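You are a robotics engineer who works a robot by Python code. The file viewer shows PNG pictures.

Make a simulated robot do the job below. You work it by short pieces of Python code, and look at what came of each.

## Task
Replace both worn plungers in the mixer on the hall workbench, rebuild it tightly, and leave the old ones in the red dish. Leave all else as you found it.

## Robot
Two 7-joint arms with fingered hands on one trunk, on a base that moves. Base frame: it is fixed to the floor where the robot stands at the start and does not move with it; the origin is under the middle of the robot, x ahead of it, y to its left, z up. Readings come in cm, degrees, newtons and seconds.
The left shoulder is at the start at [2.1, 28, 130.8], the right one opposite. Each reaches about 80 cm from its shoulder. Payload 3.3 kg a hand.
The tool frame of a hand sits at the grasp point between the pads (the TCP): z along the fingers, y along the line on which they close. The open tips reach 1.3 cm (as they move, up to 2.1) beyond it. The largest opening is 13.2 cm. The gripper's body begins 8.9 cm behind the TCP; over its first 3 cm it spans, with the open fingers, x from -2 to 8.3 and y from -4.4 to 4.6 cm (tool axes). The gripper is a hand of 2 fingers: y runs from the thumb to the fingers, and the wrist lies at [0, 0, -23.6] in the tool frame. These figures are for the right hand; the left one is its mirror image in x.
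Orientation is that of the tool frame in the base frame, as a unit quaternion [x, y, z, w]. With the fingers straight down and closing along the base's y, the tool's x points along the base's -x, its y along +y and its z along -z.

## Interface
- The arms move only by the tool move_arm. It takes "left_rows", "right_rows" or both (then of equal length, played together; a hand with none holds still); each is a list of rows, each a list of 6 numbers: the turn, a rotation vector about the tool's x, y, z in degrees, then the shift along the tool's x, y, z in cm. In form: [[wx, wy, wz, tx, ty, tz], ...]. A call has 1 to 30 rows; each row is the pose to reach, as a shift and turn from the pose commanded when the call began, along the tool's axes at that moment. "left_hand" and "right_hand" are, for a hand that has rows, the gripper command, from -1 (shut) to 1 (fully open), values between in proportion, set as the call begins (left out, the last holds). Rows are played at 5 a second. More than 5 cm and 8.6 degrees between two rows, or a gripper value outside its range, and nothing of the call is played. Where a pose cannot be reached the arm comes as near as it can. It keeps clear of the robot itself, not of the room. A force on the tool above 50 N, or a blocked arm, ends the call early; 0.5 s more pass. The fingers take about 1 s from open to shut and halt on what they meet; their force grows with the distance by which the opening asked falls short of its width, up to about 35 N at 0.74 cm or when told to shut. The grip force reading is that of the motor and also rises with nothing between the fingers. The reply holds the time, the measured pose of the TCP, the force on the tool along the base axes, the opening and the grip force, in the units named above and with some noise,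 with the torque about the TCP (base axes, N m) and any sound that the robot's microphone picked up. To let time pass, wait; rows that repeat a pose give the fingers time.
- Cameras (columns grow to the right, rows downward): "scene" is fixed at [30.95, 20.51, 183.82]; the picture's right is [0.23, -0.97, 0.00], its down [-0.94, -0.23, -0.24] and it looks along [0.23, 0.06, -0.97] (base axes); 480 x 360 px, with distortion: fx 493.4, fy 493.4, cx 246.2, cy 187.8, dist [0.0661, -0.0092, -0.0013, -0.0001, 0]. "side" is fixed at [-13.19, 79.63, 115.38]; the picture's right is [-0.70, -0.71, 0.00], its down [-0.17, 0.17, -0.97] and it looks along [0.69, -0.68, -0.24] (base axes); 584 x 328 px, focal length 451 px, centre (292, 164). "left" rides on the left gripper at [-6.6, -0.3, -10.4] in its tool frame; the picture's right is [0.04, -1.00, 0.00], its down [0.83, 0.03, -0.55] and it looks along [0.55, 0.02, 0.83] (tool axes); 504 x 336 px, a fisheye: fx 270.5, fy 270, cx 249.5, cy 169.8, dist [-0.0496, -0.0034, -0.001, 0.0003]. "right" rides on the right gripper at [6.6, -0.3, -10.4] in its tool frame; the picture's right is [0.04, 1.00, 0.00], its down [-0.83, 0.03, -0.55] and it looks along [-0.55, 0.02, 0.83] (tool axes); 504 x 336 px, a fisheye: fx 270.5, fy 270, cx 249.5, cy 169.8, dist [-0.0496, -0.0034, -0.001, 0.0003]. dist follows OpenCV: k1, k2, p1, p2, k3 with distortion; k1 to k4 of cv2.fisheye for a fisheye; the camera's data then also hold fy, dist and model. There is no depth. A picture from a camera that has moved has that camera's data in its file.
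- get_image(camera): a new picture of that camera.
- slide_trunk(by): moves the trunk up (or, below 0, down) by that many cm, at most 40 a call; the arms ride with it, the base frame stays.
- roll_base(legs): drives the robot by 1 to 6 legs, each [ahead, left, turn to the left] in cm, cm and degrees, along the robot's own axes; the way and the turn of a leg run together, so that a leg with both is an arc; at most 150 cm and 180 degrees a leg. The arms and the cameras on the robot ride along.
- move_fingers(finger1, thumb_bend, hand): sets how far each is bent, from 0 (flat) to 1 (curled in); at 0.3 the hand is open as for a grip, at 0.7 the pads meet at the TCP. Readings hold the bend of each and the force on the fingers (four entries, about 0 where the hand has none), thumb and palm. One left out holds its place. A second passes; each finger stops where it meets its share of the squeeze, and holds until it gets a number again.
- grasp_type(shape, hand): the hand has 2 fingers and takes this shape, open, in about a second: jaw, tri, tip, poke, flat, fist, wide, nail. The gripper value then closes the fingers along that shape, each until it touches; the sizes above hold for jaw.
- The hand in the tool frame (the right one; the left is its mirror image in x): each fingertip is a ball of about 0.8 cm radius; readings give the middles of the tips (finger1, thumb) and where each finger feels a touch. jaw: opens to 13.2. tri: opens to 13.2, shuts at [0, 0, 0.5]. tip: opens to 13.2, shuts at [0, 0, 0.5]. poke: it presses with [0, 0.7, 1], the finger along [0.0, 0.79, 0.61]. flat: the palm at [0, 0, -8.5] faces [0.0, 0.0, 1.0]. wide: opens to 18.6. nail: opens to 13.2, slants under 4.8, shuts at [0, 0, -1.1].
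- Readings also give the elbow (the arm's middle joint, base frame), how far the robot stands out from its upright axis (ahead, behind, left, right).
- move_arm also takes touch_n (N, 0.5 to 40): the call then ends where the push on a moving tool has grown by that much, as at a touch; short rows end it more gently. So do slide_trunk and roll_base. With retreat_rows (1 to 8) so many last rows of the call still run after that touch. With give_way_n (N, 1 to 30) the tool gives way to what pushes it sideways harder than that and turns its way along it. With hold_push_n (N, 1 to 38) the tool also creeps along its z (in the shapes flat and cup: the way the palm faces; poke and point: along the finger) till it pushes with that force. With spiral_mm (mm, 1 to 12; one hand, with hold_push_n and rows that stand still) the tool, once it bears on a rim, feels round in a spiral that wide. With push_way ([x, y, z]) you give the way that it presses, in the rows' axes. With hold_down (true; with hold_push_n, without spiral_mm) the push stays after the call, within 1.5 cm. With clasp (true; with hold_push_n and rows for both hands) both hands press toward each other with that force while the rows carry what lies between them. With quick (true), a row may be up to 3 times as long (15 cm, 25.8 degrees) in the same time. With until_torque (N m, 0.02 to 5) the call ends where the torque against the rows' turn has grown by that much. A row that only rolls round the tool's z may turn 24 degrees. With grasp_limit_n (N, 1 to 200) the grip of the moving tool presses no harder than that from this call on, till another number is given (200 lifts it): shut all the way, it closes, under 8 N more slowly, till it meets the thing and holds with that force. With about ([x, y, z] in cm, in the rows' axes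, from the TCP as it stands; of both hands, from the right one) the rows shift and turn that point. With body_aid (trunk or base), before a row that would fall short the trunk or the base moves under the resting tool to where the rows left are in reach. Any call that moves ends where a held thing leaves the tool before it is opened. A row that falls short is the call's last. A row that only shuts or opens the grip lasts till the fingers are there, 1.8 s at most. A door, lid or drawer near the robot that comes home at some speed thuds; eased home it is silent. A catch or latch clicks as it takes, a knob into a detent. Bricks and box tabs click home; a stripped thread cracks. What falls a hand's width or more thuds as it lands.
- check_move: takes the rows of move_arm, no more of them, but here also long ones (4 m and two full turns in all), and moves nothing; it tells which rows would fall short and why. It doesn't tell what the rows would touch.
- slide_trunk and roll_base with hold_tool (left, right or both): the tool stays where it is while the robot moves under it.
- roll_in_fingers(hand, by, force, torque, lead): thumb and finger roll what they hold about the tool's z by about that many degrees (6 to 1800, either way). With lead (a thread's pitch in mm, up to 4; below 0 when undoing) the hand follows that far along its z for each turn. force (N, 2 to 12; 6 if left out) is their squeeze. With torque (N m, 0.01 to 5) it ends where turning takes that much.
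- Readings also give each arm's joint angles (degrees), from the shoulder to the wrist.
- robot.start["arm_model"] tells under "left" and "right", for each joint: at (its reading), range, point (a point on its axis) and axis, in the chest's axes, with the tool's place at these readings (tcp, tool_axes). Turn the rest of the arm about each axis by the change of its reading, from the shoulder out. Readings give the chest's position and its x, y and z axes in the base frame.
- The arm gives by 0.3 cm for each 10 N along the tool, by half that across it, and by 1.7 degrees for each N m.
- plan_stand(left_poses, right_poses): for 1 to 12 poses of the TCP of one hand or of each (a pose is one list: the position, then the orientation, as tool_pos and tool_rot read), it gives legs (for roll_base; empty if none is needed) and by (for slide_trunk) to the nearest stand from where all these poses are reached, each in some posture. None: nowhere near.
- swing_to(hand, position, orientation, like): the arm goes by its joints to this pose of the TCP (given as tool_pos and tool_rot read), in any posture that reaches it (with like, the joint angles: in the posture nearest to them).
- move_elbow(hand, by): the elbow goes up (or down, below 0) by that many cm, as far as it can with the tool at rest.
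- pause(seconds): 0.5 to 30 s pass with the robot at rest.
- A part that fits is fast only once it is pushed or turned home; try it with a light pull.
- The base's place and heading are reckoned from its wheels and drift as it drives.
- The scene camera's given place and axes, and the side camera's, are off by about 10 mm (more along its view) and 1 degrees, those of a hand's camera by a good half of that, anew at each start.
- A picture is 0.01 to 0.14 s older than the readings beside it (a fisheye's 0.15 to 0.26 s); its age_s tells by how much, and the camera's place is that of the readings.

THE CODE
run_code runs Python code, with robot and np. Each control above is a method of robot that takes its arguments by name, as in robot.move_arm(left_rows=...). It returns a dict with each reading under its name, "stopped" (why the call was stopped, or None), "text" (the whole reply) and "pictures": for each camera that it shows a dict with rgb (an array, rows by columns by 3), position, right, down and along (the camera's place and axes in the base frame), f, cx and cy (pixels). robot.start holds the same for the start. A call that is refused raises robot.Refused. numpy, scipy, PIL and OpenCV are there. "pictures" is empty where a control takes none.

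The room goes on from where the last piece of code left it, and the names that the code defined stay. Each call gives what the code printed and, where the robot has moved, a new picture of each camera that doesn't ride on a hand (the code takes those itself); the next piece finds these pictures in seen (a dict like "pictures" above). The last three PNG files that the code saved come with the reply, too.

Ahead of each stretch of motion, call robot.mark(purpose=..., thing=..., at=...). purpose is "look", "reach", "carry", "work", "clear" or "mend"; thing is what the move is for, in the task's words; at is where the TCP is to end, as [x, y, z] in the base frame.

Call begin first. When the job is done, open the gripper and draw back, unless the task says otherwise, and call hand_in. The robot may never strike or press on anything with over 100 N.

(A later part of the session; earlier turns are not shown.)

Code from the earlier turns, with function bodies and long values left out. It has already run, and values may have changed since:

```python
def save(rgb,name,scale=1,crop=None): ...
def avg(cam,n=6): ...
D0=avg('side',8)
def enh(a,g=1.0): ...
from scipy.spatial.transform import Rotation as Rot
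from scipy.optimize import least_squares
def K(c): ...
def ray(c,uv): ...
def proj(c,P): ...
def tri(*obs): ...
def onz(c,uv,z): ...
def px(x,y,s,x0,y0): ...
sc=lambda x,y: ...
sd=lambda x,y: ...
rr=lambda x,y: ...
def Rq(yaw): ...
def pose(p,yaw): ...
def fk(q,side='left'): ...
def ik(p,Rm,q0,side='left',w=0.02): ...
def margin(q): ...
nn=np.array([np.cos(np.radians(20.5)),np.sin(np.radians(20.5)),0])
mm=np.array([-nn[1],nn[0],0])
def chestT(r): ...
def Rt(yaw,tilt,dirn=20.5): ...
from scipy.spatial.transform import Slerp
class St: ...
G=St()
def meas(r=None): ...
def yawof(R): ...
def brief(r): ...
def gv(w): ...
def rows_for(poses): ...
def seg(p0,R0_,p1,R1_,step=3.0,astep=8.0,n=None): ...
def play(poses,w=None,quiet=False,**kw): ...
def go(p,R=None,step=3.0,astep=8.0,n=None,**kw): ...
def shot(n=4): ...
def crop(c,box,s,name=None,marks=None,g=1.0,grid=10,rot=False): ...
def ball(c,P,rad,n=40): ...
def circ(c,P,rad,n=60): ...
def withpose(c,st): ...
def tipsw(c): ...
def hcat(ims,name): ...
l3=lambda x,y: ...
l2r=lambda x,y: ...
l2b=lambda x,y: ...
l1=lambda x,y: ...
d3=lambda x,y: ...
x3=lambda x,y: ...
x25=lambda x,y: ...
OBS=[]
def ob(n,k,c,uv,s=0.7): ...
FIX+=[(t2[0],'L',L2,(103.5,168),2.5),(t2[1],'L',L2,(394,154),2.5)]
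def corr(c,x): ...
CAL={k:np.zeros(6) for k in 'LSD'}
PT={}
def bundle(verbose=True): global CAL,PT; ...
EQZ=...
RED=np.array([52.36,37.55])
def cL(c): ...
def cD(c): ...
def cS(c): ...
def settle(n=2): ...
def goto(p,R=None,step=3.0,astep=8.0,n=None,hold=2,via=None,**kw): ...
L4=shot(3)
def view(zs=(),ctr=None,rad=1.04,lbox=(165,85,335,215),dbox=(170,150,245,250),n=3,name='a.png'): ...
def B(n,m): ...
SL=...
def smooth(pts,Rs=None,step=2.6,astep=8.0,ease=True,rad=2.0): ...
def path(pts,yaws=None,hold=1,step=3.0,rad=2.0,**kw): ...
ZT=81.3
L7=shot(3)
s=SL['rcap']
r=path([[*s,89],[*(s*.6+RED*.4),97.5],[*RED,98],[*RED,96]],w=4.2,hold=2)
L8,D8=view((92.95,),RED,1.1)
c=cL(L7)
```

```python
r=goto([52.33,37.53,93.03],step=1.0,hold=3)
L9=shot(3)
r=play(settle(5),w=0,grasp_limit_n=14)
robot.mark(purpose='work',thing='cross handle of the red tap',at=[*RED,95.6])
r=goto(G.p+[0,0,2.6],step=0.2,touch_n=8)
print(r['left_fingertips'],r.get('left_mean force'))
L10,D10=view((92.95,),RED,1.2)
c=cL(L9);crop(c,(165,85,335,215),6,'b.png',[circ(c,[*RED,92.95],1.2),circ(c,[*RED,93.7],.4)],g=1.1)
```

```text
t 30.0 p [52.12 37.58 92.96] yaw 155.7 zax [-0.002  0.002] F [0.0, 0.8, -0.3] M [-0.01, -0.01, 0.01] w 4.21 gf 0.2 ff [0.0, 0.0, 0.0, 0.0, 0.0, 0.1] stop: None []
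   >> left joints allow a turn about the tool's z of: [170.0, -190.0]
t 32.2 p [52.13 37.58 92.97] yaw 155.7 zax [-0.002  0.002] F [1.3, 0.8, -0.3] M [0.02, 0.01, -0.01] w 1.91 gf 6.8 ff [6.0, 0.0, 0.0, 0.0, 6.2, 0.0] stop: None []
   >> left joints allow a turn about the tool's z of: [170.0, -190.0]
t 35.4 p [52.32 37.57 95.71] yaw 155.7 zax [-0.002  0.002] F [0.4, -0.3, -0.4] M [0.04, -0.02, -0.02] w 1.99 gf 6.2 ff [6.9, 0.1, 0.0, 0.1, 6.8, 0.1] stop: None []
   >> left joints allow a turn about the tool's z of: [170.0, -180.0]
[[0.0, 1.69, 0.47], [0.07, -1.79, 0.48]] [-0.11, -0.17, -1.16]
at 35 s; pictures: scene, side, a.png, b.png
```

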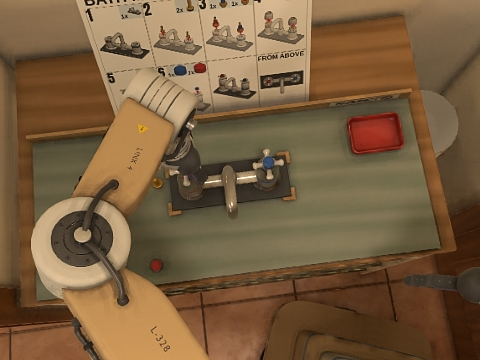

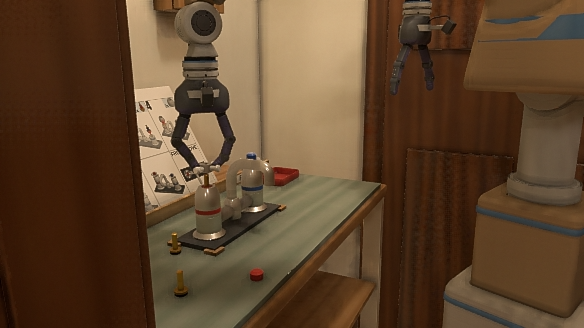

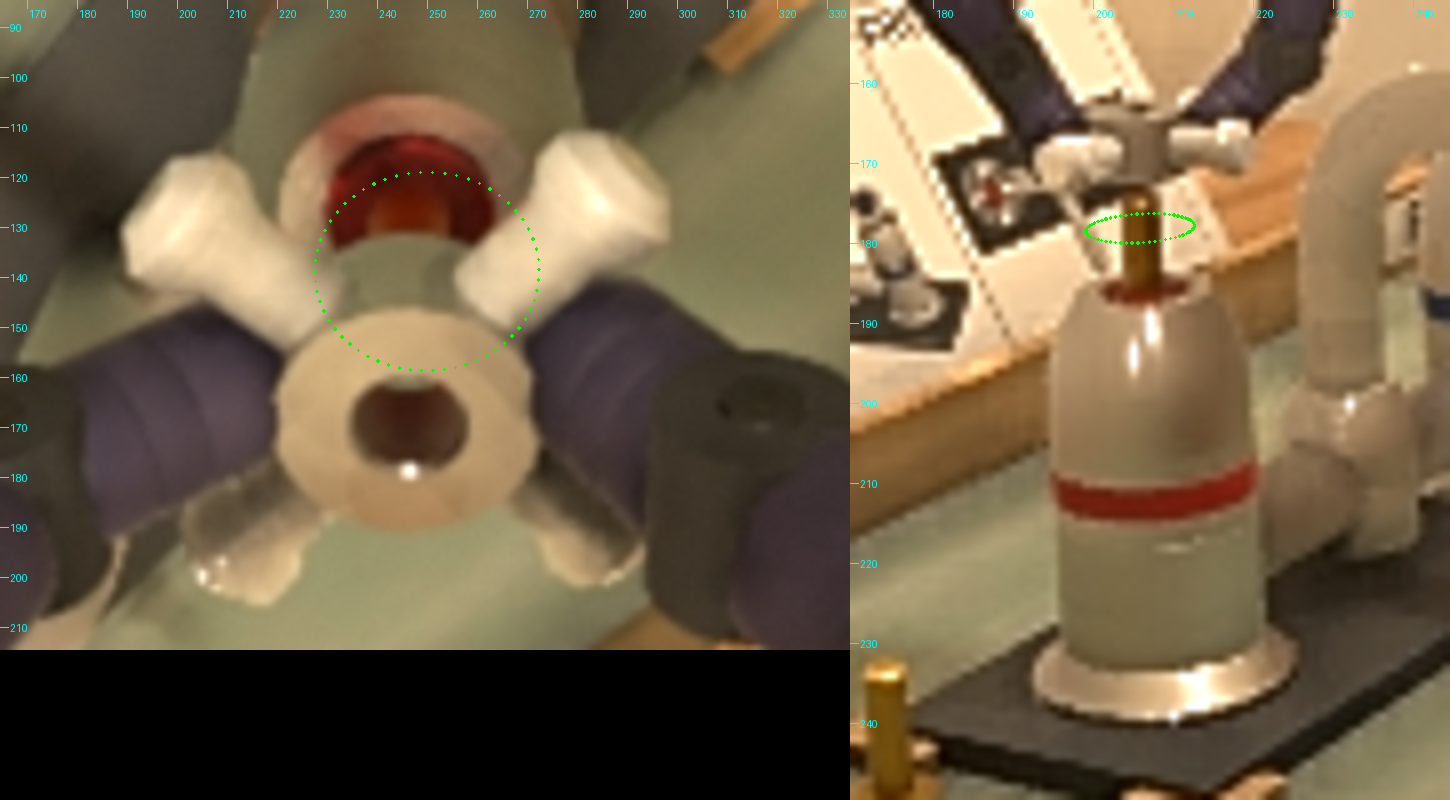

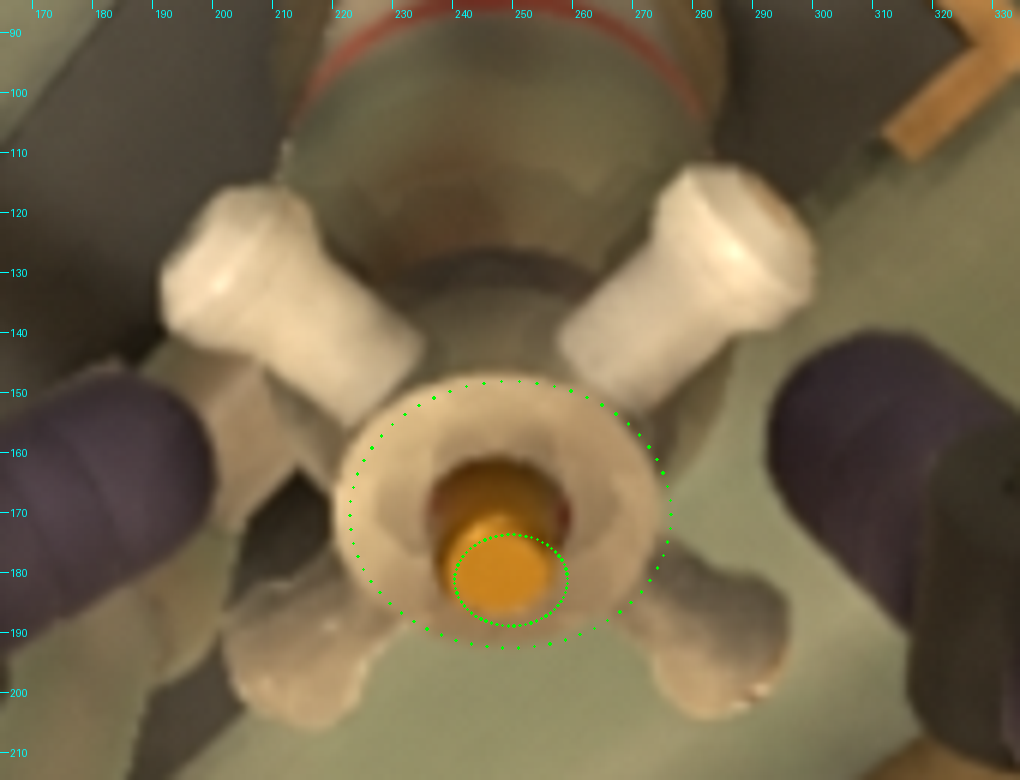

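```python
RED=np.array([52.29,37.49])
s=SL['rhan']
robot.mark(purpose='carry',thing='cross handle of the red tap',at=[*s,82.7])
r=path([[*RED,98],[*(s*.8+RED*.2),96.5],[*s,90],[*s,83.5]])
r=goto([*s,82.2],step=0.2,hold=0,touch_n=2)
REC={};REC['rhan']=meas()[0]
L11,D11=view(dbox=(215,210,330,308))
```

```text
t 38.3 p [37.84 33.37 83.48] yaw 155.7 zax [-0.003  0.003] F [0.8, 0.2, -0.7] M [-0.02, 0.0, 0.01] w 1.88 gf 6.7 ff [7.2, 0.0, 0.0, 0.0, 7.1, 0.0] stop: None []
   >> left joints allow a turn about the tool's z of: [180.0, -170.0]
t 40.1 p [37.75 33.28 82.77] yaw 155.8 zax [0.    0.002] F [-1.1, 0.2, 0.0] M [0.0, 0.0, 0.02] w 1.97 gf 8.1 ff [8.5, 0.1, 0.1, 0.0, 8.4, 0.0] stop: stopped in row 6 (left hand): the force on the tool changed by as much as was asked; the commanded pose now lies on the row's line, as far along as the tool got []
   >> left joints allow a turn about the tool's z of: [180.0, -170.0]
   >> stopped in row 6 (left hand): the force on the tool changed by as much as was asked; the commanded pose now lies on the row's line, as far along as the tool got
at 40 s; pictures: scene, side, a.png
```

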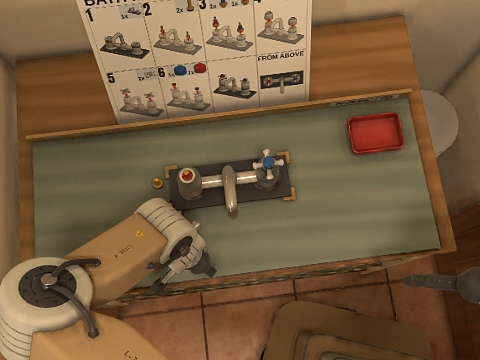

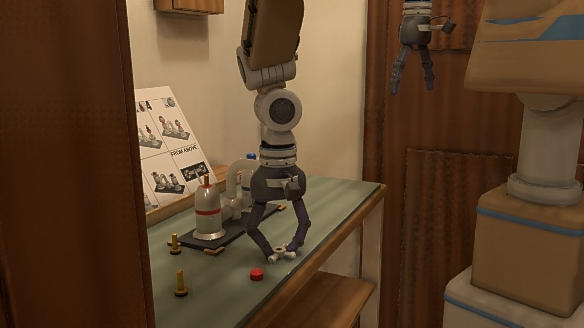

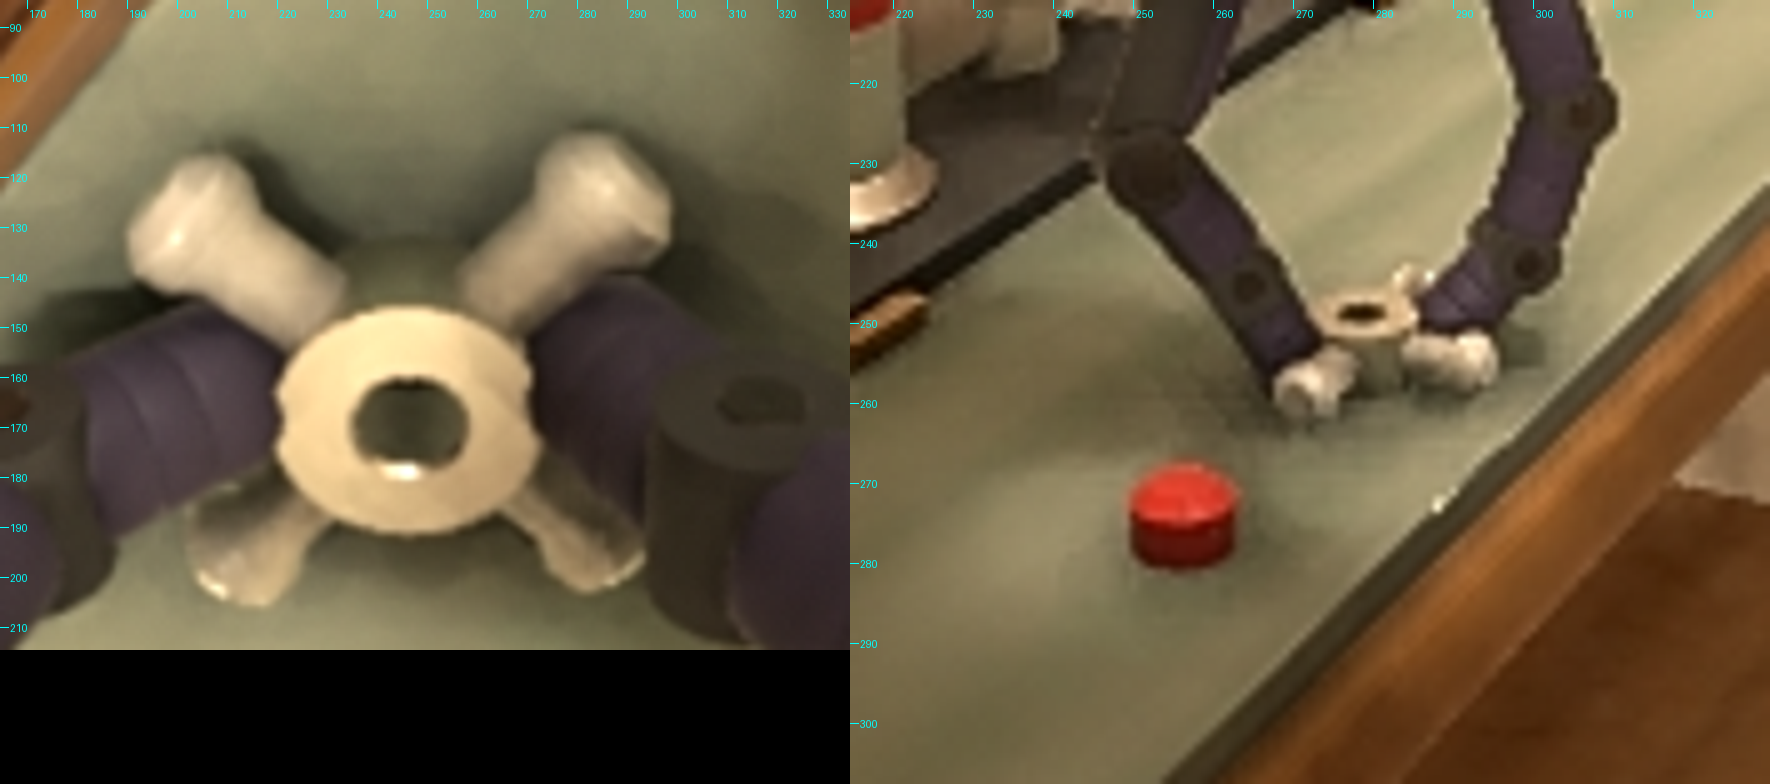

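```python
s=SL['rhan']
robot.mark(purpose='clear',thing='cross handle of the red tap',at=[*s,85])
r=play([(G.p+[0,0,.05],G.R)]*3,w=4.0,quiet=True)
robot.mark(purpose='reach',thing='cover of the red tap',at=[*RED,89.3])
r=path([[*s,89],[*(s*.6+RED*.4),97],[*RED,97.5],[*RED,94.5]],[155.5,146,135,135],w=6.6,hold=4)
L12,D12=view((91.5,),RED,1.35,lbox=(150,50,350,215))
```

```text
t 44.9 p [52.46 37.52 94.37] yaw 134.6 zax [-0.001 -0.002] F [-0.4, 0.3, 0.5] M [0.0, 0.01, 0.0] w 6.55 gf 0.0 ff [0.0, 0.0, 0.1, 0.0, 0.1, 0.0] stop: None []
   >> left joints allow a turn about the tool's z of: [150.0, -210.0]
at 45 s; pictures: scene, side, a.png
```

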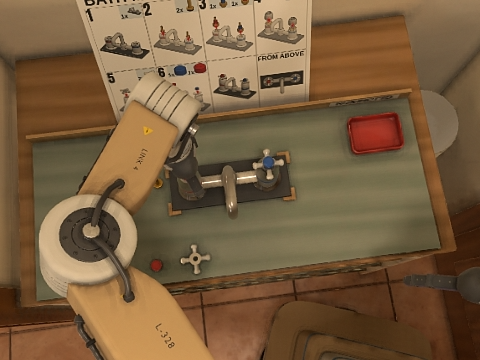

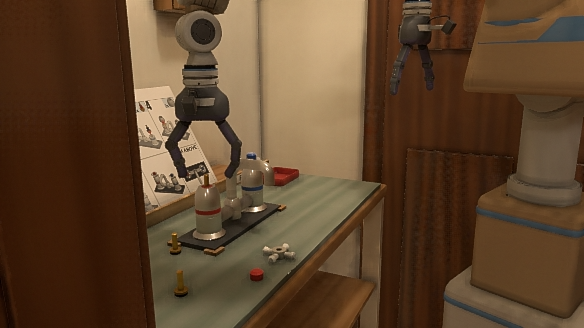

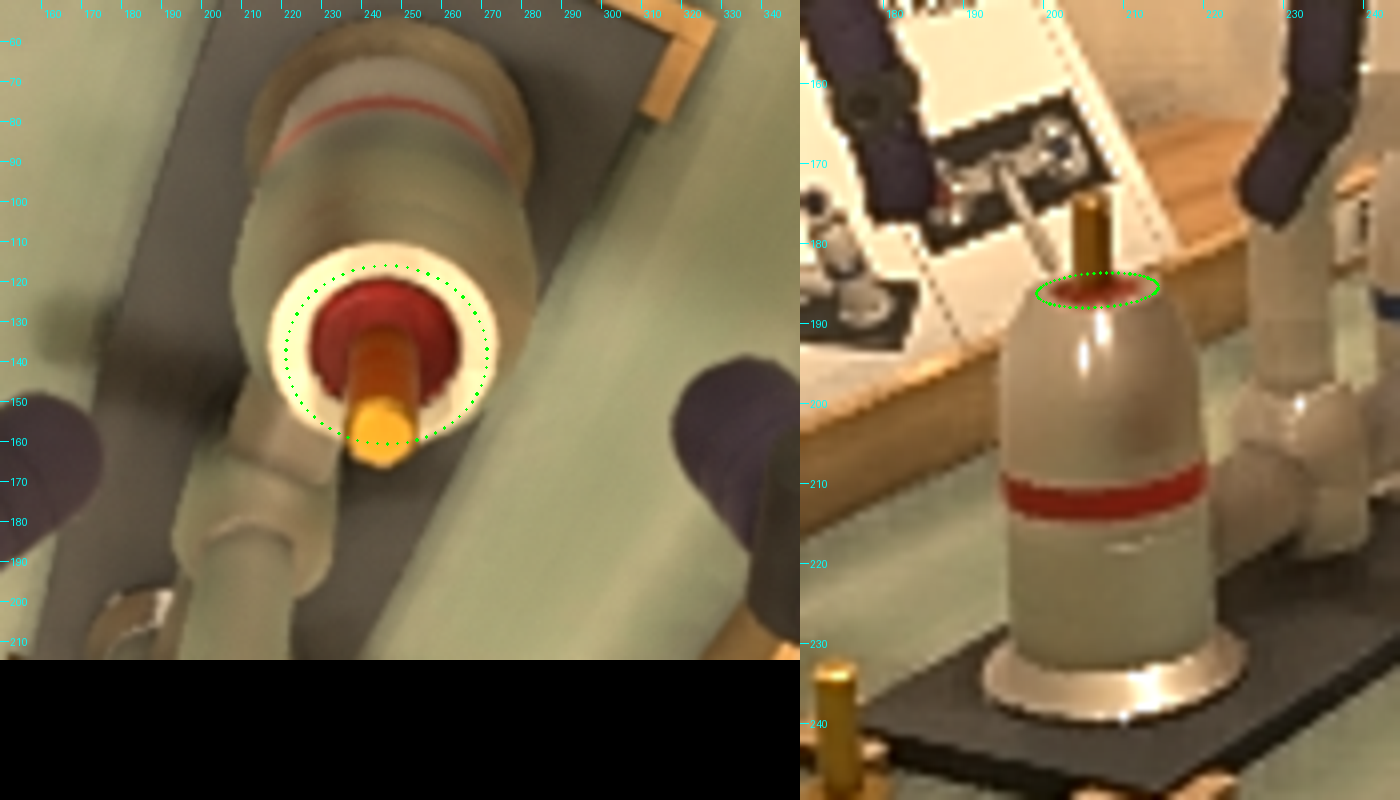

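```python
r=goto([*RED,89.45],step=1.5,hold=2)
r=play(settle(5),w=0,grasp_limit_n=16)
L13=shot(2);REC['rshr_grip']=meas()[0]
robot.mark(purpose='work',thing='cover of the red tap',at=[*RED,91.5])
r=goto(G.p+[0,0,2.0],step=0.2,touch_n=8)
print(r['left_fingertips'],r.get('left_mean force'))
L14,D14=view(lbox=(150,70,350,235))
```

```text
t 46.2 p [52.33 37.43 89.32] yaw 134.6 zax [-0.003 -0.001] F [0.0, 0.1, 0.2] M [0.0, -0.01, 0.0] w 6.55 gf 0.0 ff [0.0, 0.1, 0.1, 0.1, 0.0, 0.1] stop: None []
   >> left joints allow a turn about the tool's z of: [150.0, -220.0]
t 48.6 p [52.35 37.44 89.31] yaw 134.6 zax [-0.001 -0.002] F [0.9, -0.3, 0.0] M [-0.01, 0.0, 0.0] w 3.98 gf 15.7 ff [14.0, 0.0, 0.0, 0.0, 14.6, 0.1] stop: None []
   >> left joints allow a turn about the tool's z of: [150.0, -220.0]
t 51.2 p [52.06 37.35 91.32] yaw 134.6 zax [-0.001 -0.002] F [-0.1, 0.4, -0.5] M [0.01, -0.03, -0.05] w 3.96 gf 16.1 ff [14.7, 0.1, 0.0, 0.0, 14.7, 0.1] stop: None []
   >> left joints allow a turn about the tool's z of: [150.0, -210.0]
[[0.01, 2.81, 0.42], [-0.06, -2.76, 0.38]] [-0.01, 0.07, -0.22]
at 51 s; pictures: scene, side, a.png
```

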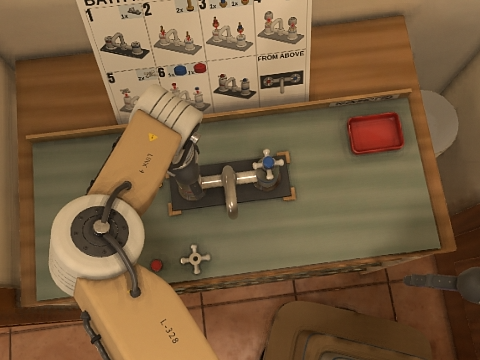

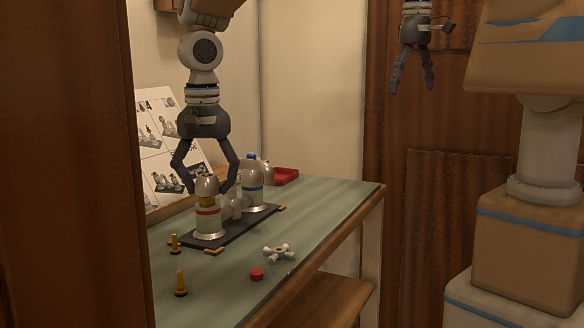

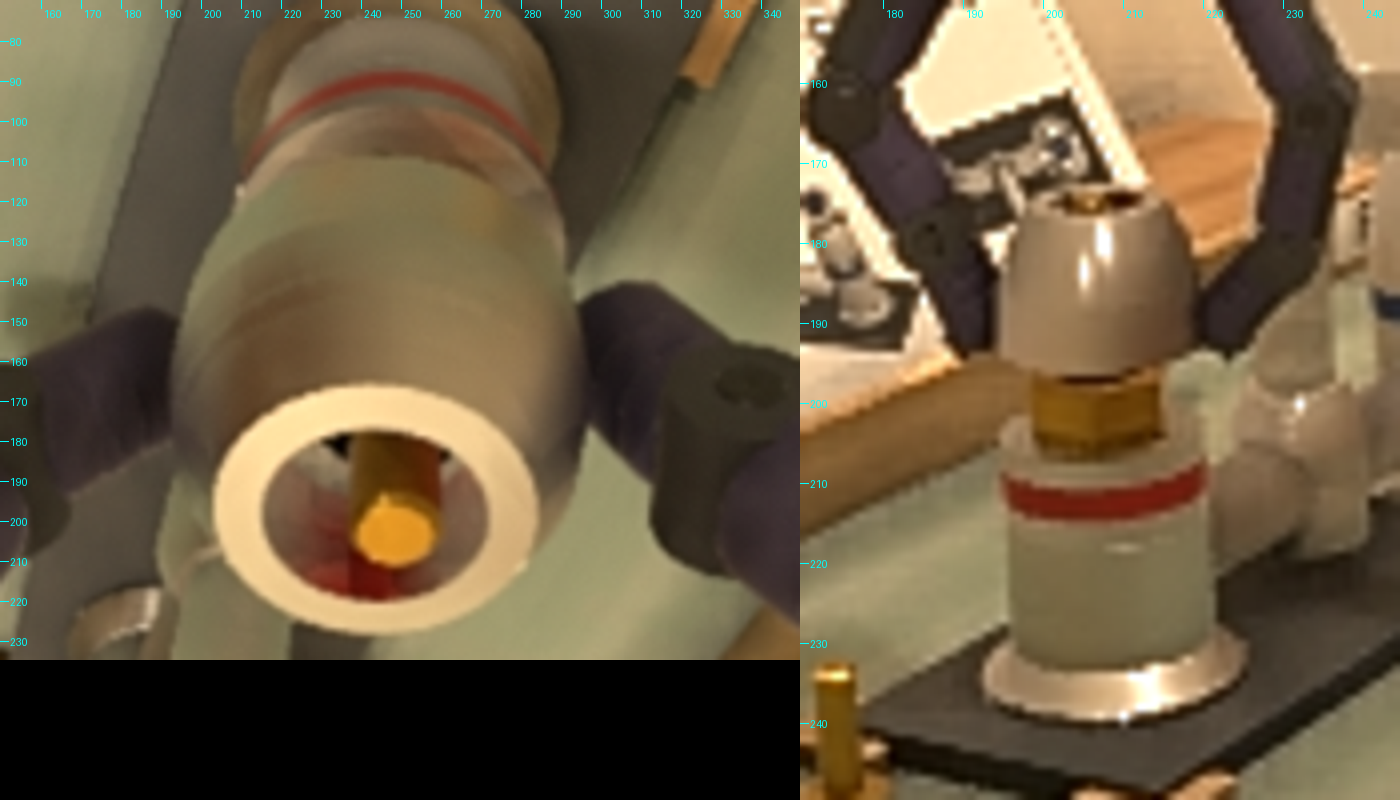

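```python
s=SL['rshr']
robot.mark(purpose='carry',thing='cover of the red tap',at=[*s,82.9])
r=path([[*RED,98.5],[*(s*.85+RED*.15),97],[*s,90],[*s,83.7]],rad=1.8)
r=goto([*s,82.3],step=0.2,hold=0,touch_n=2)
REC['rshr']=meas()[0]
L15,D15=view(lbox=(150,70,350,235),dbox=(160,160,275,300))
```

```text
t 54.3 p [39.93 44.56 83.49] yaw 134.6 zax [-0.003 -0.001] F [-0.3, 0.0, -0.5] M [0.03, 0.03, -0.03] w 3.96 gf 16.2 ff [14.5, 0.0, 0.0, 0.0, 14.6, 0.0] stop: None []
   >> left joints allow a turn about the tool's z of: [140.0, -210.0]
t 56.1 p [40.01 44.44 82.72] yaw 134.6 zax [-0.003 -0.001] F [-0.3, -0.9, -0.1] M [0.02, 0.02, -0.01] w 3.92 gf 16.3 ff [15.6, 0.0, 0.0, 0.1, 15.7, 0.0] stop: stopped in row 7 (left hand): the force on the tool changed by as much as was asked; the commanded pose now lies on the row's line, as far along as the tool got []
   >> left joints allow a turn about the tool's z of: [140.0, -220.0]
   >> stopped in row 7 (left hand): the force on the tool changed by as much as was asked; the commanded pose now lies on the row's line, as far along as the tool got
at 56 s; pictures: scene, side, a.png
```

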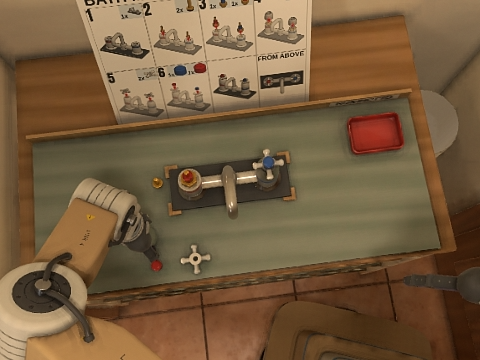

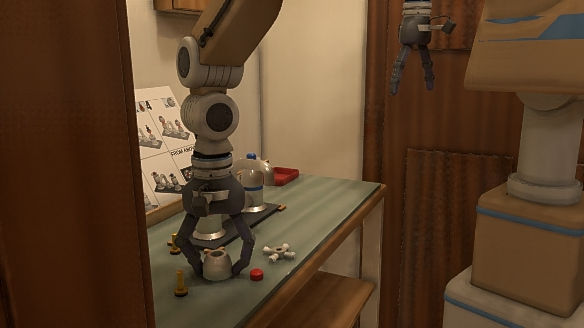

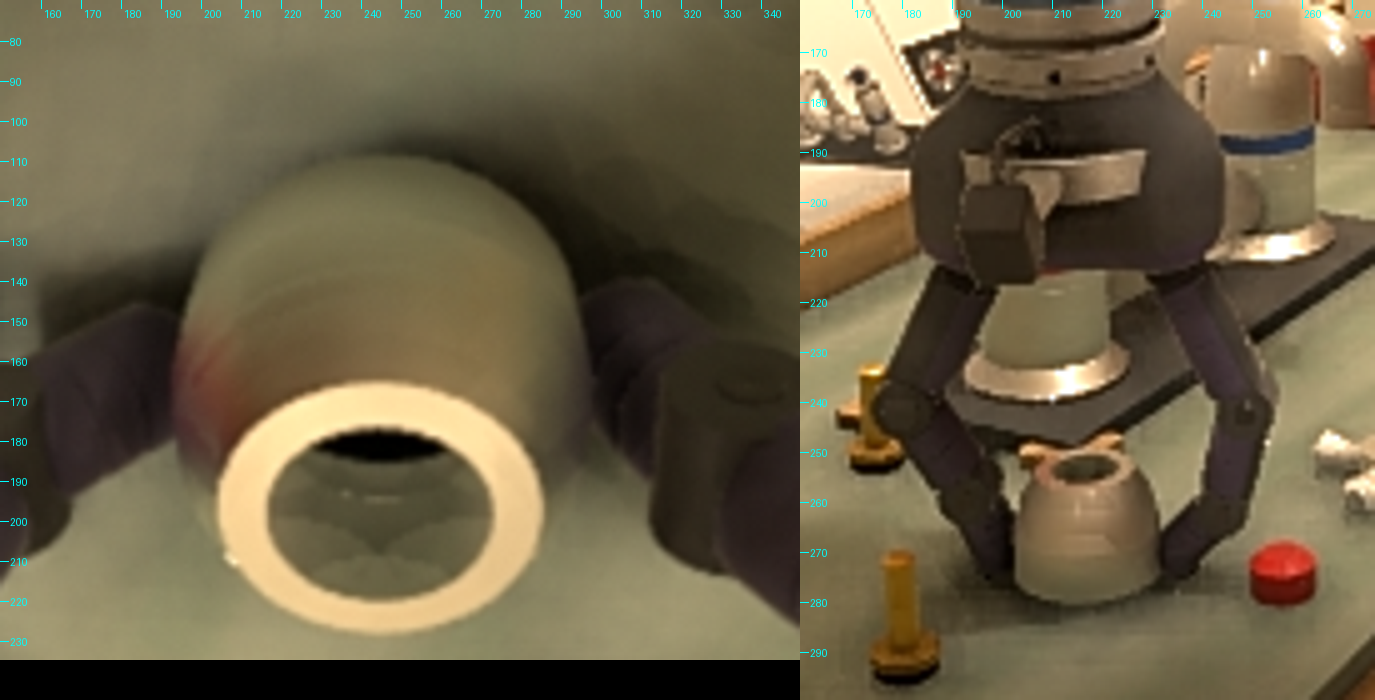

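```python
s=SL['rshr']
robot.mark(purpose='clear',thing='cover of the red tap',at=[*s,88])
r=play([(G.p+[0,0,.05],G.R)]*3,w=5.6,quiet=True)
robot.mark(purpose='reach',thing='red valve head',at=[*RED,89])
r=path([[*s,90],[*(s*.55+RED*.45),97],[*RED,97.5],[*RED,93.5]],hold=4)
L16,D16=view((87.75,),RED,2.2,lbox=(170,60,330,200),dbox=(180,165,235,225))
```

```text
t 60.8 p [52.43 37.37 93.37] yaw 134.6 zax [-0.001 -0.002] F [0.3, 0.4, 1.0] M [-0.04, -0.02, 0.0] w 5.58 gf 0.1 ff [0.0, 0.0, 0.0, 0.0, 0.1, 0.0] stop: None []
   >> left joints allow a turn about the tool's z of: [150.0, -210.0]
at 61 s; pictures: scene, side, a.png
```

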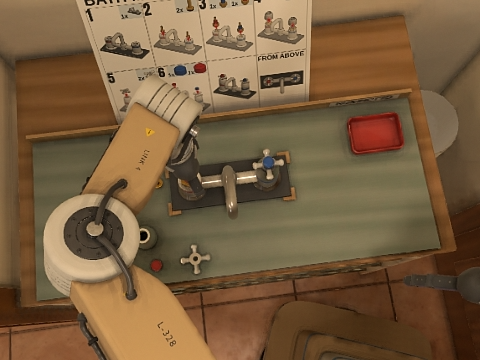

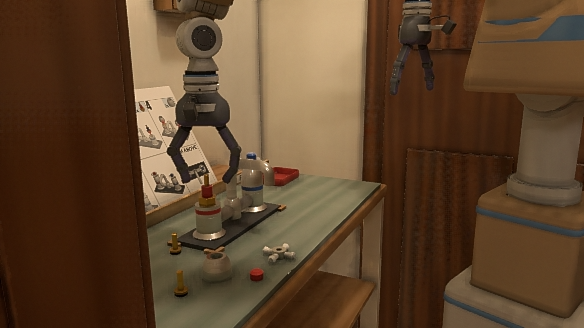

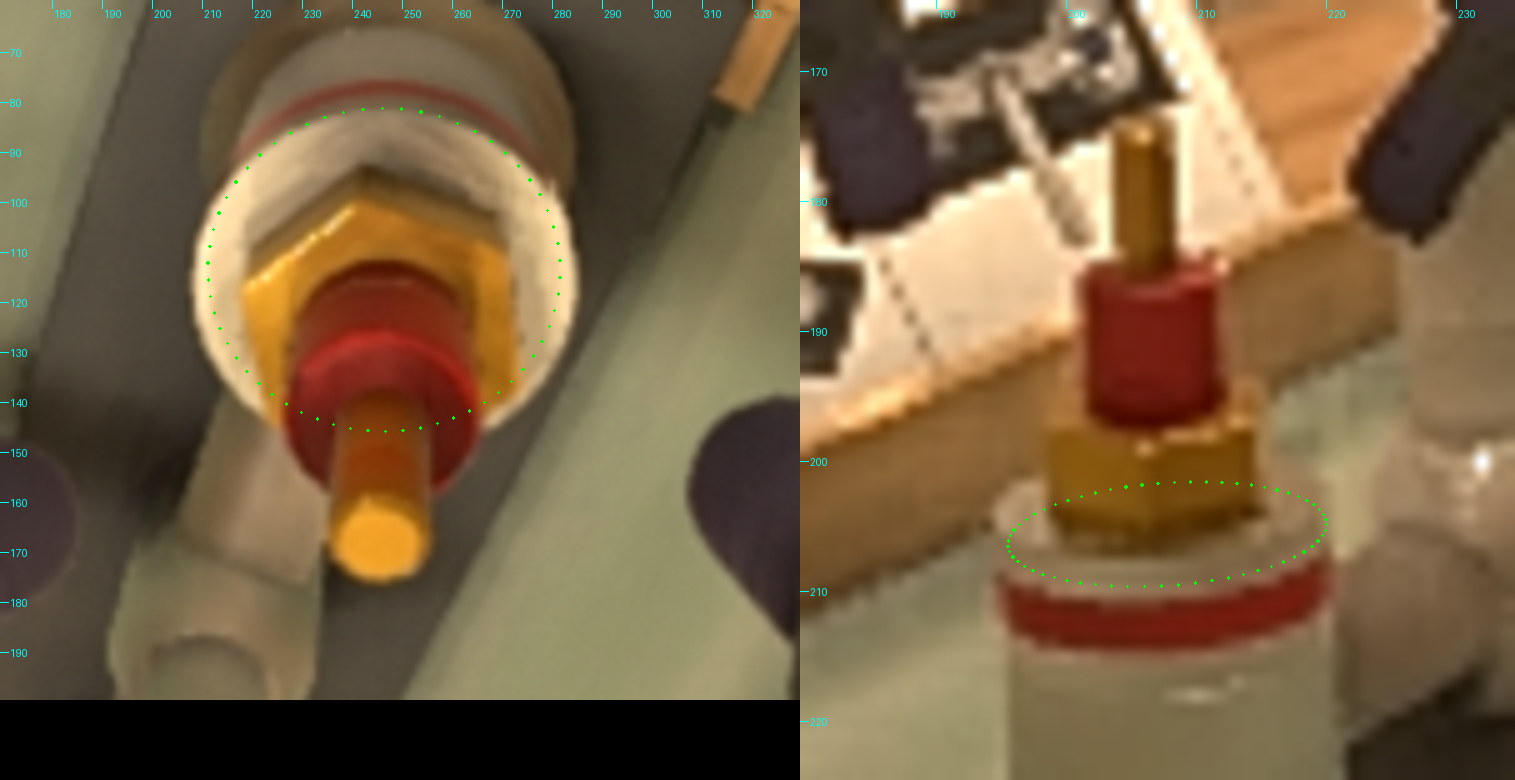

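```python
c=cL(L16);d=cD(D16)
f5=lambda x,y:px(x,y,5,170,60); f13=lambda x,y:px(x-800,y,13,180,165)
print('spindle top',tri((c,f5(381,545)),(d,f13(1143,127))))
print('red top',tri((c,f5(383,415)),(d,f13(1150,272))))
print('hex vtx',tri((c,f5(358,199)),(d,f13(1147,448))))
print('hex vtx bottom',tri((c,f5(364,166)),(d,f13(1152,552))))
print('body top',tri((c,f5(386,283)),(d,f13(1161,520))))
for z in (89.1,89.3):
    V=np.array([onz(c,f5(*p),z)[:2] for p in [(242,292),(358,197),(507,255)]])
    ctr=V[0]+V[2]-V[1]
    print(z,V.tolist(),ctr,np.linalg.norm(V-RED,axis=1).round(2),np.degrees(np.arctan2(*(V-RED).T[::-1])).round(1))
```

```text
spindle top (array([52.39, 37.44, 93.63]), [0.03, 0.03])
red top (array([52.26, 37.57, 91.59]), [0.01, 0.01])
hex vtx (array([51.  , 38.56, 89.56]), [0.01, 0.01])
hex vtx bottom (array([51.1 , 38.51, 88.03]), [0.01, 0.01])
body top (array([52.33, 37.53, 87.95]), [0.03, 0.03])
89.1 [[50.83, 36.7], [51.08, 38.44], [52.79, 39.04]] [52.54 37.3 ] [1.66 1.54 1.63] [-151.6  141.9   72.1]
89.3 [[50.8, 36.78], [51.04, 38.5], [52.73, 39.09]] [52.49 37.37] [1.65 1.61 1.66] [-154.5  141.1   74.6]
at 61 s; pictures: none, as the robot has not moved
```

```python
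ob('spin','L',L9,px(502,570,6,165,85),.7);ob('spin','L',L12,px(381,434,4,150,50),.7);ob('spin','L',L14,px(394,535,4,150,70),1);ob('spin','L',L16,f5(381,545),.7);ob('spin','D',D0,f13(1143,127),.4)
ob('hub','L',L9,px(498,512,6,165,85),.7);ob('hub','L',L8,px(395,265,5,165,85),1.5)
ob('rtop','L',L4,px(478,452,6,165,95),1)
ob('slv','L',L16,f5(383,415),.8);ob('slv','D',D0,f13(1150,272),.4)
ob('body','L',L16,f5(386,283),.8);ob('body','D',D0,f13(1161,520),.4)
ob('cov','L',L12,px(384,343,4,150,50),.8);ob('cov','D',D0,px(1097-800,290,8,170,150),.4)
ob('BL','L',L12,px(716,20,4,150,50),1.5)
for c_,uv in ((L9,[(182.5,163.2),(309,156.5)]),):
    t=tipsw(c_);FIX+=[(t[0],'L',c_,uv[0],1.5),(t[1],'L',c_,uv[1],1.5)]
import inspect
AX=[('spin',k) for k in ('hub','rtop','slv','body','cov')]
def bundle(verbose=True,show=None):
    global CAL,PT
    names=sorted(set(o[0] for o in OBS));names=[n for n in names if sum(o[0]==n for o in OBS)>1]
    obs=[o for o in OBS if o[0] in names]
    x0=np.r_[CAL['L'],CAL['S'],CAL['D'],np.concatenate([PT[n] if n in PT else tri(*[(corr(o[2],CAL[o[1]]),o[3]) for o in obs if o[0]==n])[0] for n in names])]
    def un(x): return dict(L=x[:6],S=x[6:12],D=x[12:18]),{n:x[18+3*i:21+3*i] for i,n in enumerate(names)}
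    def f(x):
        C,Pp=un(x);res=[];cache={}
        def cc(k,c):
            if id(c) not in cache: cache[id(c)]=corr(c,C[k])
            return cache[id(c)]
        for n,k,c,uv,s in obs: res+=list((proj(cc(k,c),Pp[n])[0]-uv)/s)
        for P,k,c,uv,s in FIX: res+=list((proj(cc(k,c),P)[0]-uv)/s)
        res+=list(C['L']/[.4,.4,.5,.5,.5,.5])+list(C['S']/[1.2,1.2,1.8,1,1,1])+list(C['D']/[1.2,1.2,1.8,1,1,1])
        for a,b in EQZ:
            if a in Pp and b in Pp: res.append((Pp[a][2]-Pp[b][2])/.04)
        for a,b in AX:
            if a in Pp and b in Pp: res+=list((Pp[a][:2]-Pp[b][:2])/.02)
        return np.array(res)
    s=least_squares(f,x0,loss='soft_l1',f_scale=1.5);CAL,PT=un(s.x)
    cov=np.linalg.inv(s.jac.T@s.jac);sg=np.sqrt(np.diag(cov))
    if verbose:
        print({k:v.round(2) for k,v in CAL.items()},sg[:6].round(2),'rms',np.sqrt(np.mean(s.fun**2)).round(2))
        for i,n in enumerate(names):
            if show is None or n in show: print(n,PT[n].round(2),sg[18+3*i:21+3*i].round(2))
        for i,o in enumerate(obs+FIX):
            if np.abs(s.fun[2*i:2*i+2]).max()>2: print('res',o[0],o[1],o[3],s.fun[2*i:2*i+2].round(1))
bundle(show=('spin','hub','rtop','slv','body','cov','btop','p1top','p2top','p1disc','p2disc'))
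```

```text
{'L': array([ 0.22, -0.1 ,  0.51, -0.04, -0.26,  0.47]), 'S': array([-0.17,  0.08,  0.38, -0.23, -0.03,  0.62]), 'D': array([ 0.23,  0.76, -1.3 , -0.17, -0.81,  0.07])} [0.06 0.06 0.1  0.21 0.2  0.15] rms 0.66
body [52.31 37.55 88.01] [0.04 0.04 0.13]
btop [57.68 22.9  94.4 ] [0.11 0.1  0.11]
cov [52.29 37.55 91.43] [0.04 0.04 0.14]
hub [52.3  37.55 92.92] [0.05 0.04 0.1 ]
p1disc [51.57 45.05 82.  ] [0.08 0.09 0.18]
p1top [51.59 45.04 84.76] [0.07 0.08 0.16]
p2disc [38.84 51.47 81.99] [0.14 0.14 0.18]
p2top [38.87 51.43 84.75] [0.19 0.16 0.16]
rtop [52.32 37.54 94.41] [0.04 0.03 0.1 ]
slv [52.31 37.55 91.59] [0.04 0.04 0.1 ]
spin [52.31 37.55 93.71] [0.04 0.03 0.08]
res spin L [244.875 158.125] [1.  2.4]
res spin L [248.125 203.375] [ 2.1 -0.8]
res spin L [245.8 168.6] [-0.8 -3.6]
res rtop L [244.25       169.91666667] [-0.1 -2. ]
res cov L [245.625 135.375] [0.6 2.8]
at 61 s; pictures: none, as the robot has not moved
```

```python
RED=np.array([52.31,37.54]);BLUE=np.array([57.74,22.88])
def trim(target,gain=1.0,z=False):
    e=np.r_[np.array(target)[:2]-meas()[0][:2],0]
    if z: e[2]=target[2]-meas()[0][2]
    return G.p+gain*e
r=goto([*RED,89.6],141.4,step=1.2,hold=3,w=4.8)
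p=trim(RED)
r=play([(p,G.R)]*5,w=0,grasp_limit_n=26)
print(r['left_fingertips'])
L17,D17=view(lbox=(170,100,330,240),dbox=(180,165,235,225))
```

```text
t 62.3 p [52.35 37.57 89.46] yaw 141.6 zax [ 0.001 -0.003] F [-0.1, 0.7, -1.0] M [-0.02, 0.01, 0.04] w 4.71 gf 0.0 ff [0.1, 0.1, 0.0, 0.1, 0.0, 0.1] stop: None []
   >> left joints allow a turn about the tool's z of: [160.0, -210.0]
t 64.5 p [52.34 37.59 89.46] yaw 141.8 zax [-0.001 -0.01 ] F [1.0, 1.6, -0.3] M [-0.22, 0.12, 0.17] w 3.0 gf 26.2 ff [23.7, 0.0, 0.1, 0.0, 25.0, 0.0] stop: None []
   >> left joints allow a turn about the tool's z of: [160.0, -210.0]
[[0.0, 2.33, 0.53], [0.02, -2.29, 0.39]]
at 65 s; pictures: scene, side, a.png
```

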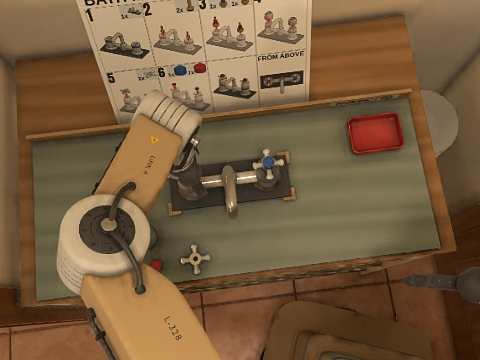

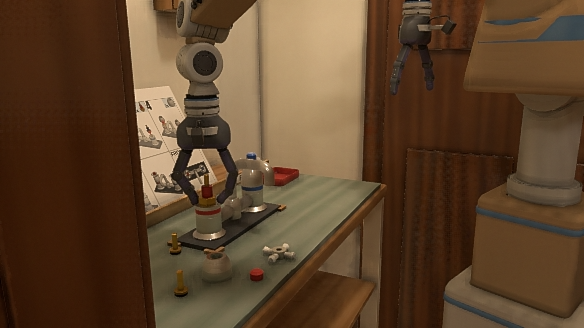

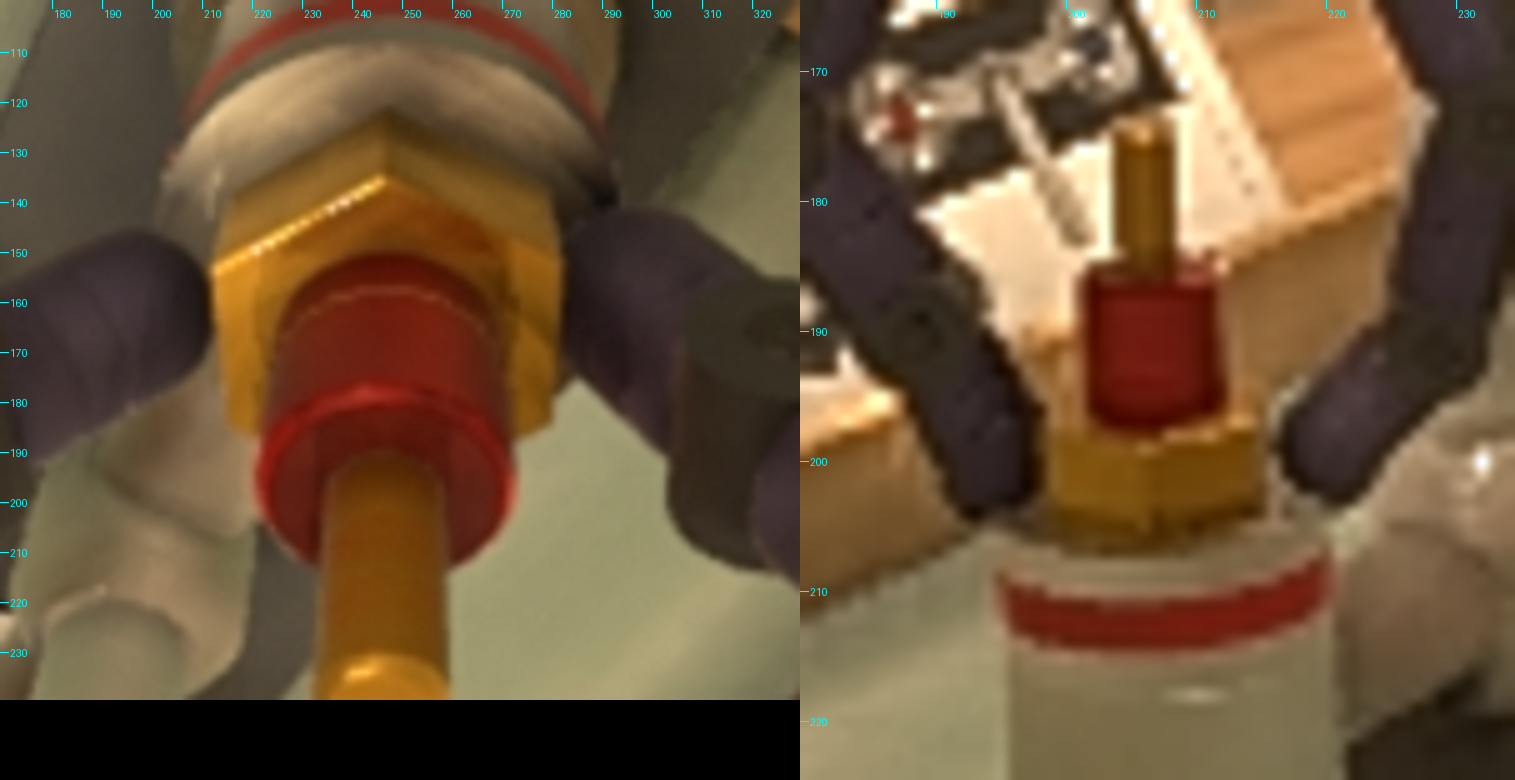

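```python
def turn(deg,dz=0,astep=8,hold=1,p=None,**kw):
    n=int(np.ceil(abs(deg)/astep-1e-6));p1=(G.p if p is None else np.array(p))+np.array([0,0,dz])
    rows=[]
    dp=G.R.inv().apply(p1-G.p)
    y0=yawof(G.R)
    poses=[(G.p+(p1-G.p)*i/n,G.R*Rot.from_euler('z',-deg*i/n,degrees=True)) for i in range(1,n+1)]
    poses+=[poses[-1]]*hold
    rows=[[0,0,-deg*min(i,n)/n,*map(float,dp*min(i,n)/n)] for i in range(1,n+1+hold)]
    a=dict(left_rows=rows);w=kw.pop('w',None);quiet=kw.pop('quiet',False);a.update(kw)
    if w is not None:a['left_hand']=gv(w)
    r=robot.move_arm(**a);G.r=r
    if r['stopped'] or any(k in kw for k in('hold_push_n','give_way_n')): G.p,G.R=meas(r)
    else: G.p,G.R=poses[-1]
    if not quiet: brief(r)
    return r
robot.mark(purpose='work',thing='red valve head',at=[*RED,89.5])
r=turn(40,astep=3,until_torque=0.35,hold=2)
print(r['left_fingertips'],r.get('left_mean force'))
L18,D18=view(lbox=(170,100,330,240),dbox=(180,165,235,225))
```

```text
t 66.7 p [52.42 37.41 89.47] yaw 156.1 zax [-0.008 -0.011] F [1.0, 2.8, -0.3] M [-0.14, 0.06, -0.09] w 2.98 gf 25.6 ff [21.8, 0.1, 0.0, 0.0, 24.3, 0.0] stop: stopped in row 7 (left hand): the torque grew by the amount asked; the commanded pose is now the measured one []
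   >> left joints allow a turn about the tool's z of: [170.0, -190.0]
   >> stopped in row 7 (left hand): the torque grew by the amount asked; the commanded pose is now the measured one
[[-0.02, 2.19, 0.49], [-0.02, -2.23, 0.37]] None
at 67 s; pictures: scene, side, a.png
```

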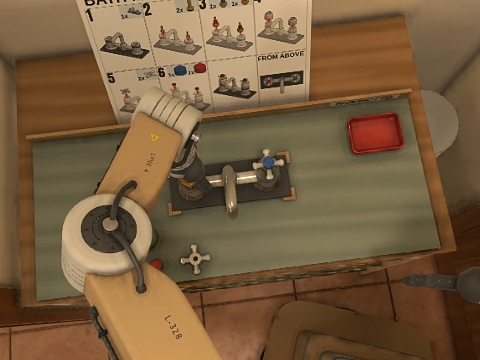

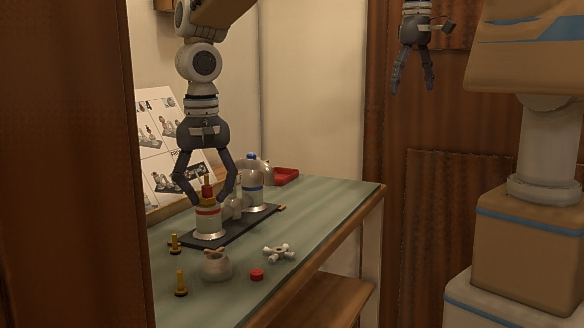

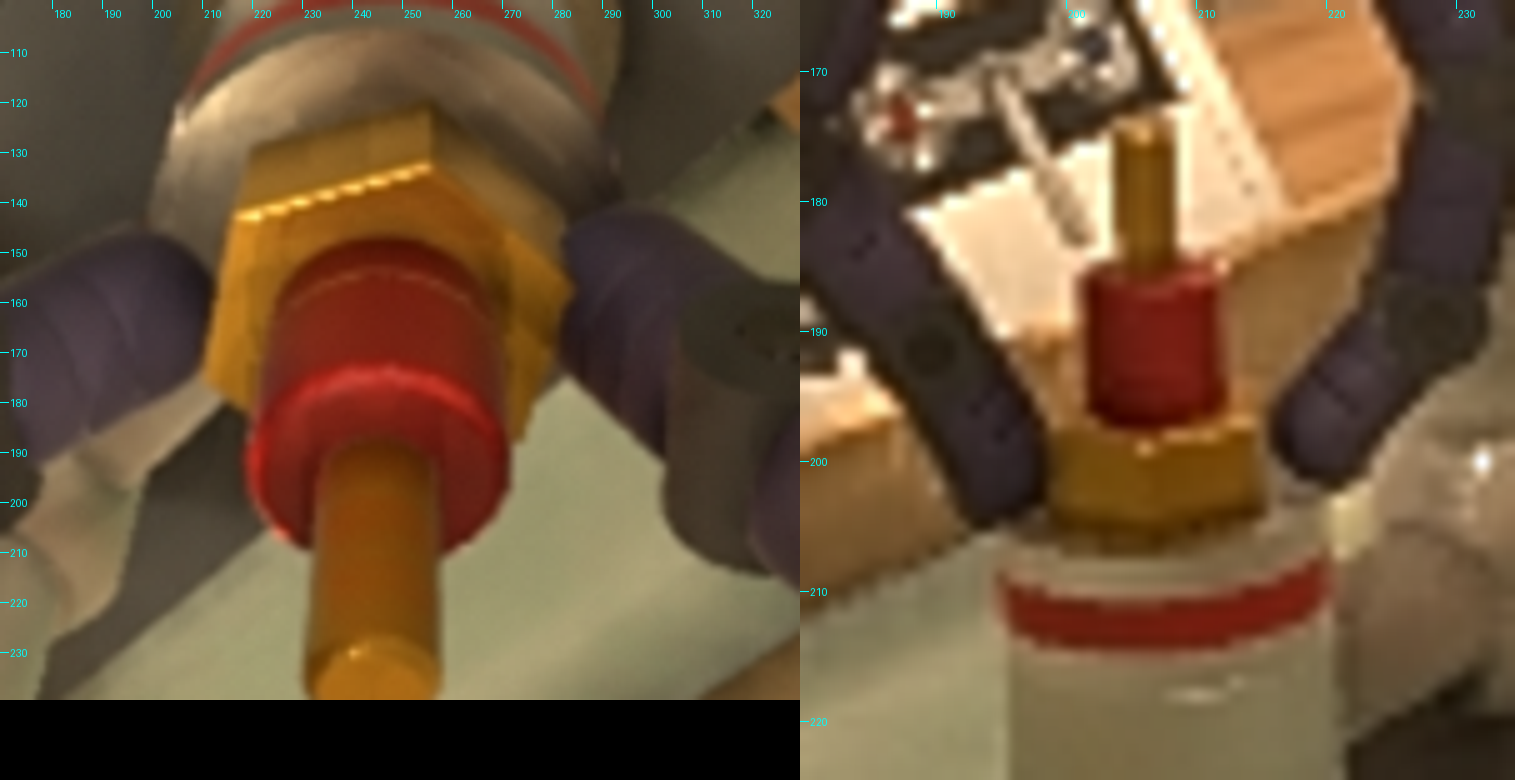

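```python
r=goto([*RED,G.p[2]+0.7],step=0.1,touch_n=12,hold=2)
print(r['left_fingertips'],r.get('left_mean force'))
L19,D19=view(lbox=(170,100,330,240),dbox=(170,165,250,260))
```

```text
t 68.6 p [52.45 37.39 89.62] yaw 156.3 zax [-0.005 -0.005] F [2.1, 0.1, -3.1] M [0.0, 0.0, -0.07] w 2.79 gf 25.9 ff [23.8, 0.1, 0.1, 0.0, 24.6, 0.0] stop: stopped in row 7 (left hand): the force on the tool changed by as much as was asked; the commanded pose now lies on the row's line, as far along as the tool got []
   >> left joints allow a turn about the tool's z of: [170.0, -190.0]
   >> stopped in row 7 (left hand): the force on the tool changed by as much as was asked; the commanded pose now lies on the row's line, as far along as the tool got
[[0.03, 1.97, 0.5], [0.0, -2.35, 0.36]] None
at 69 s; pictures: scene, side, a.png
```

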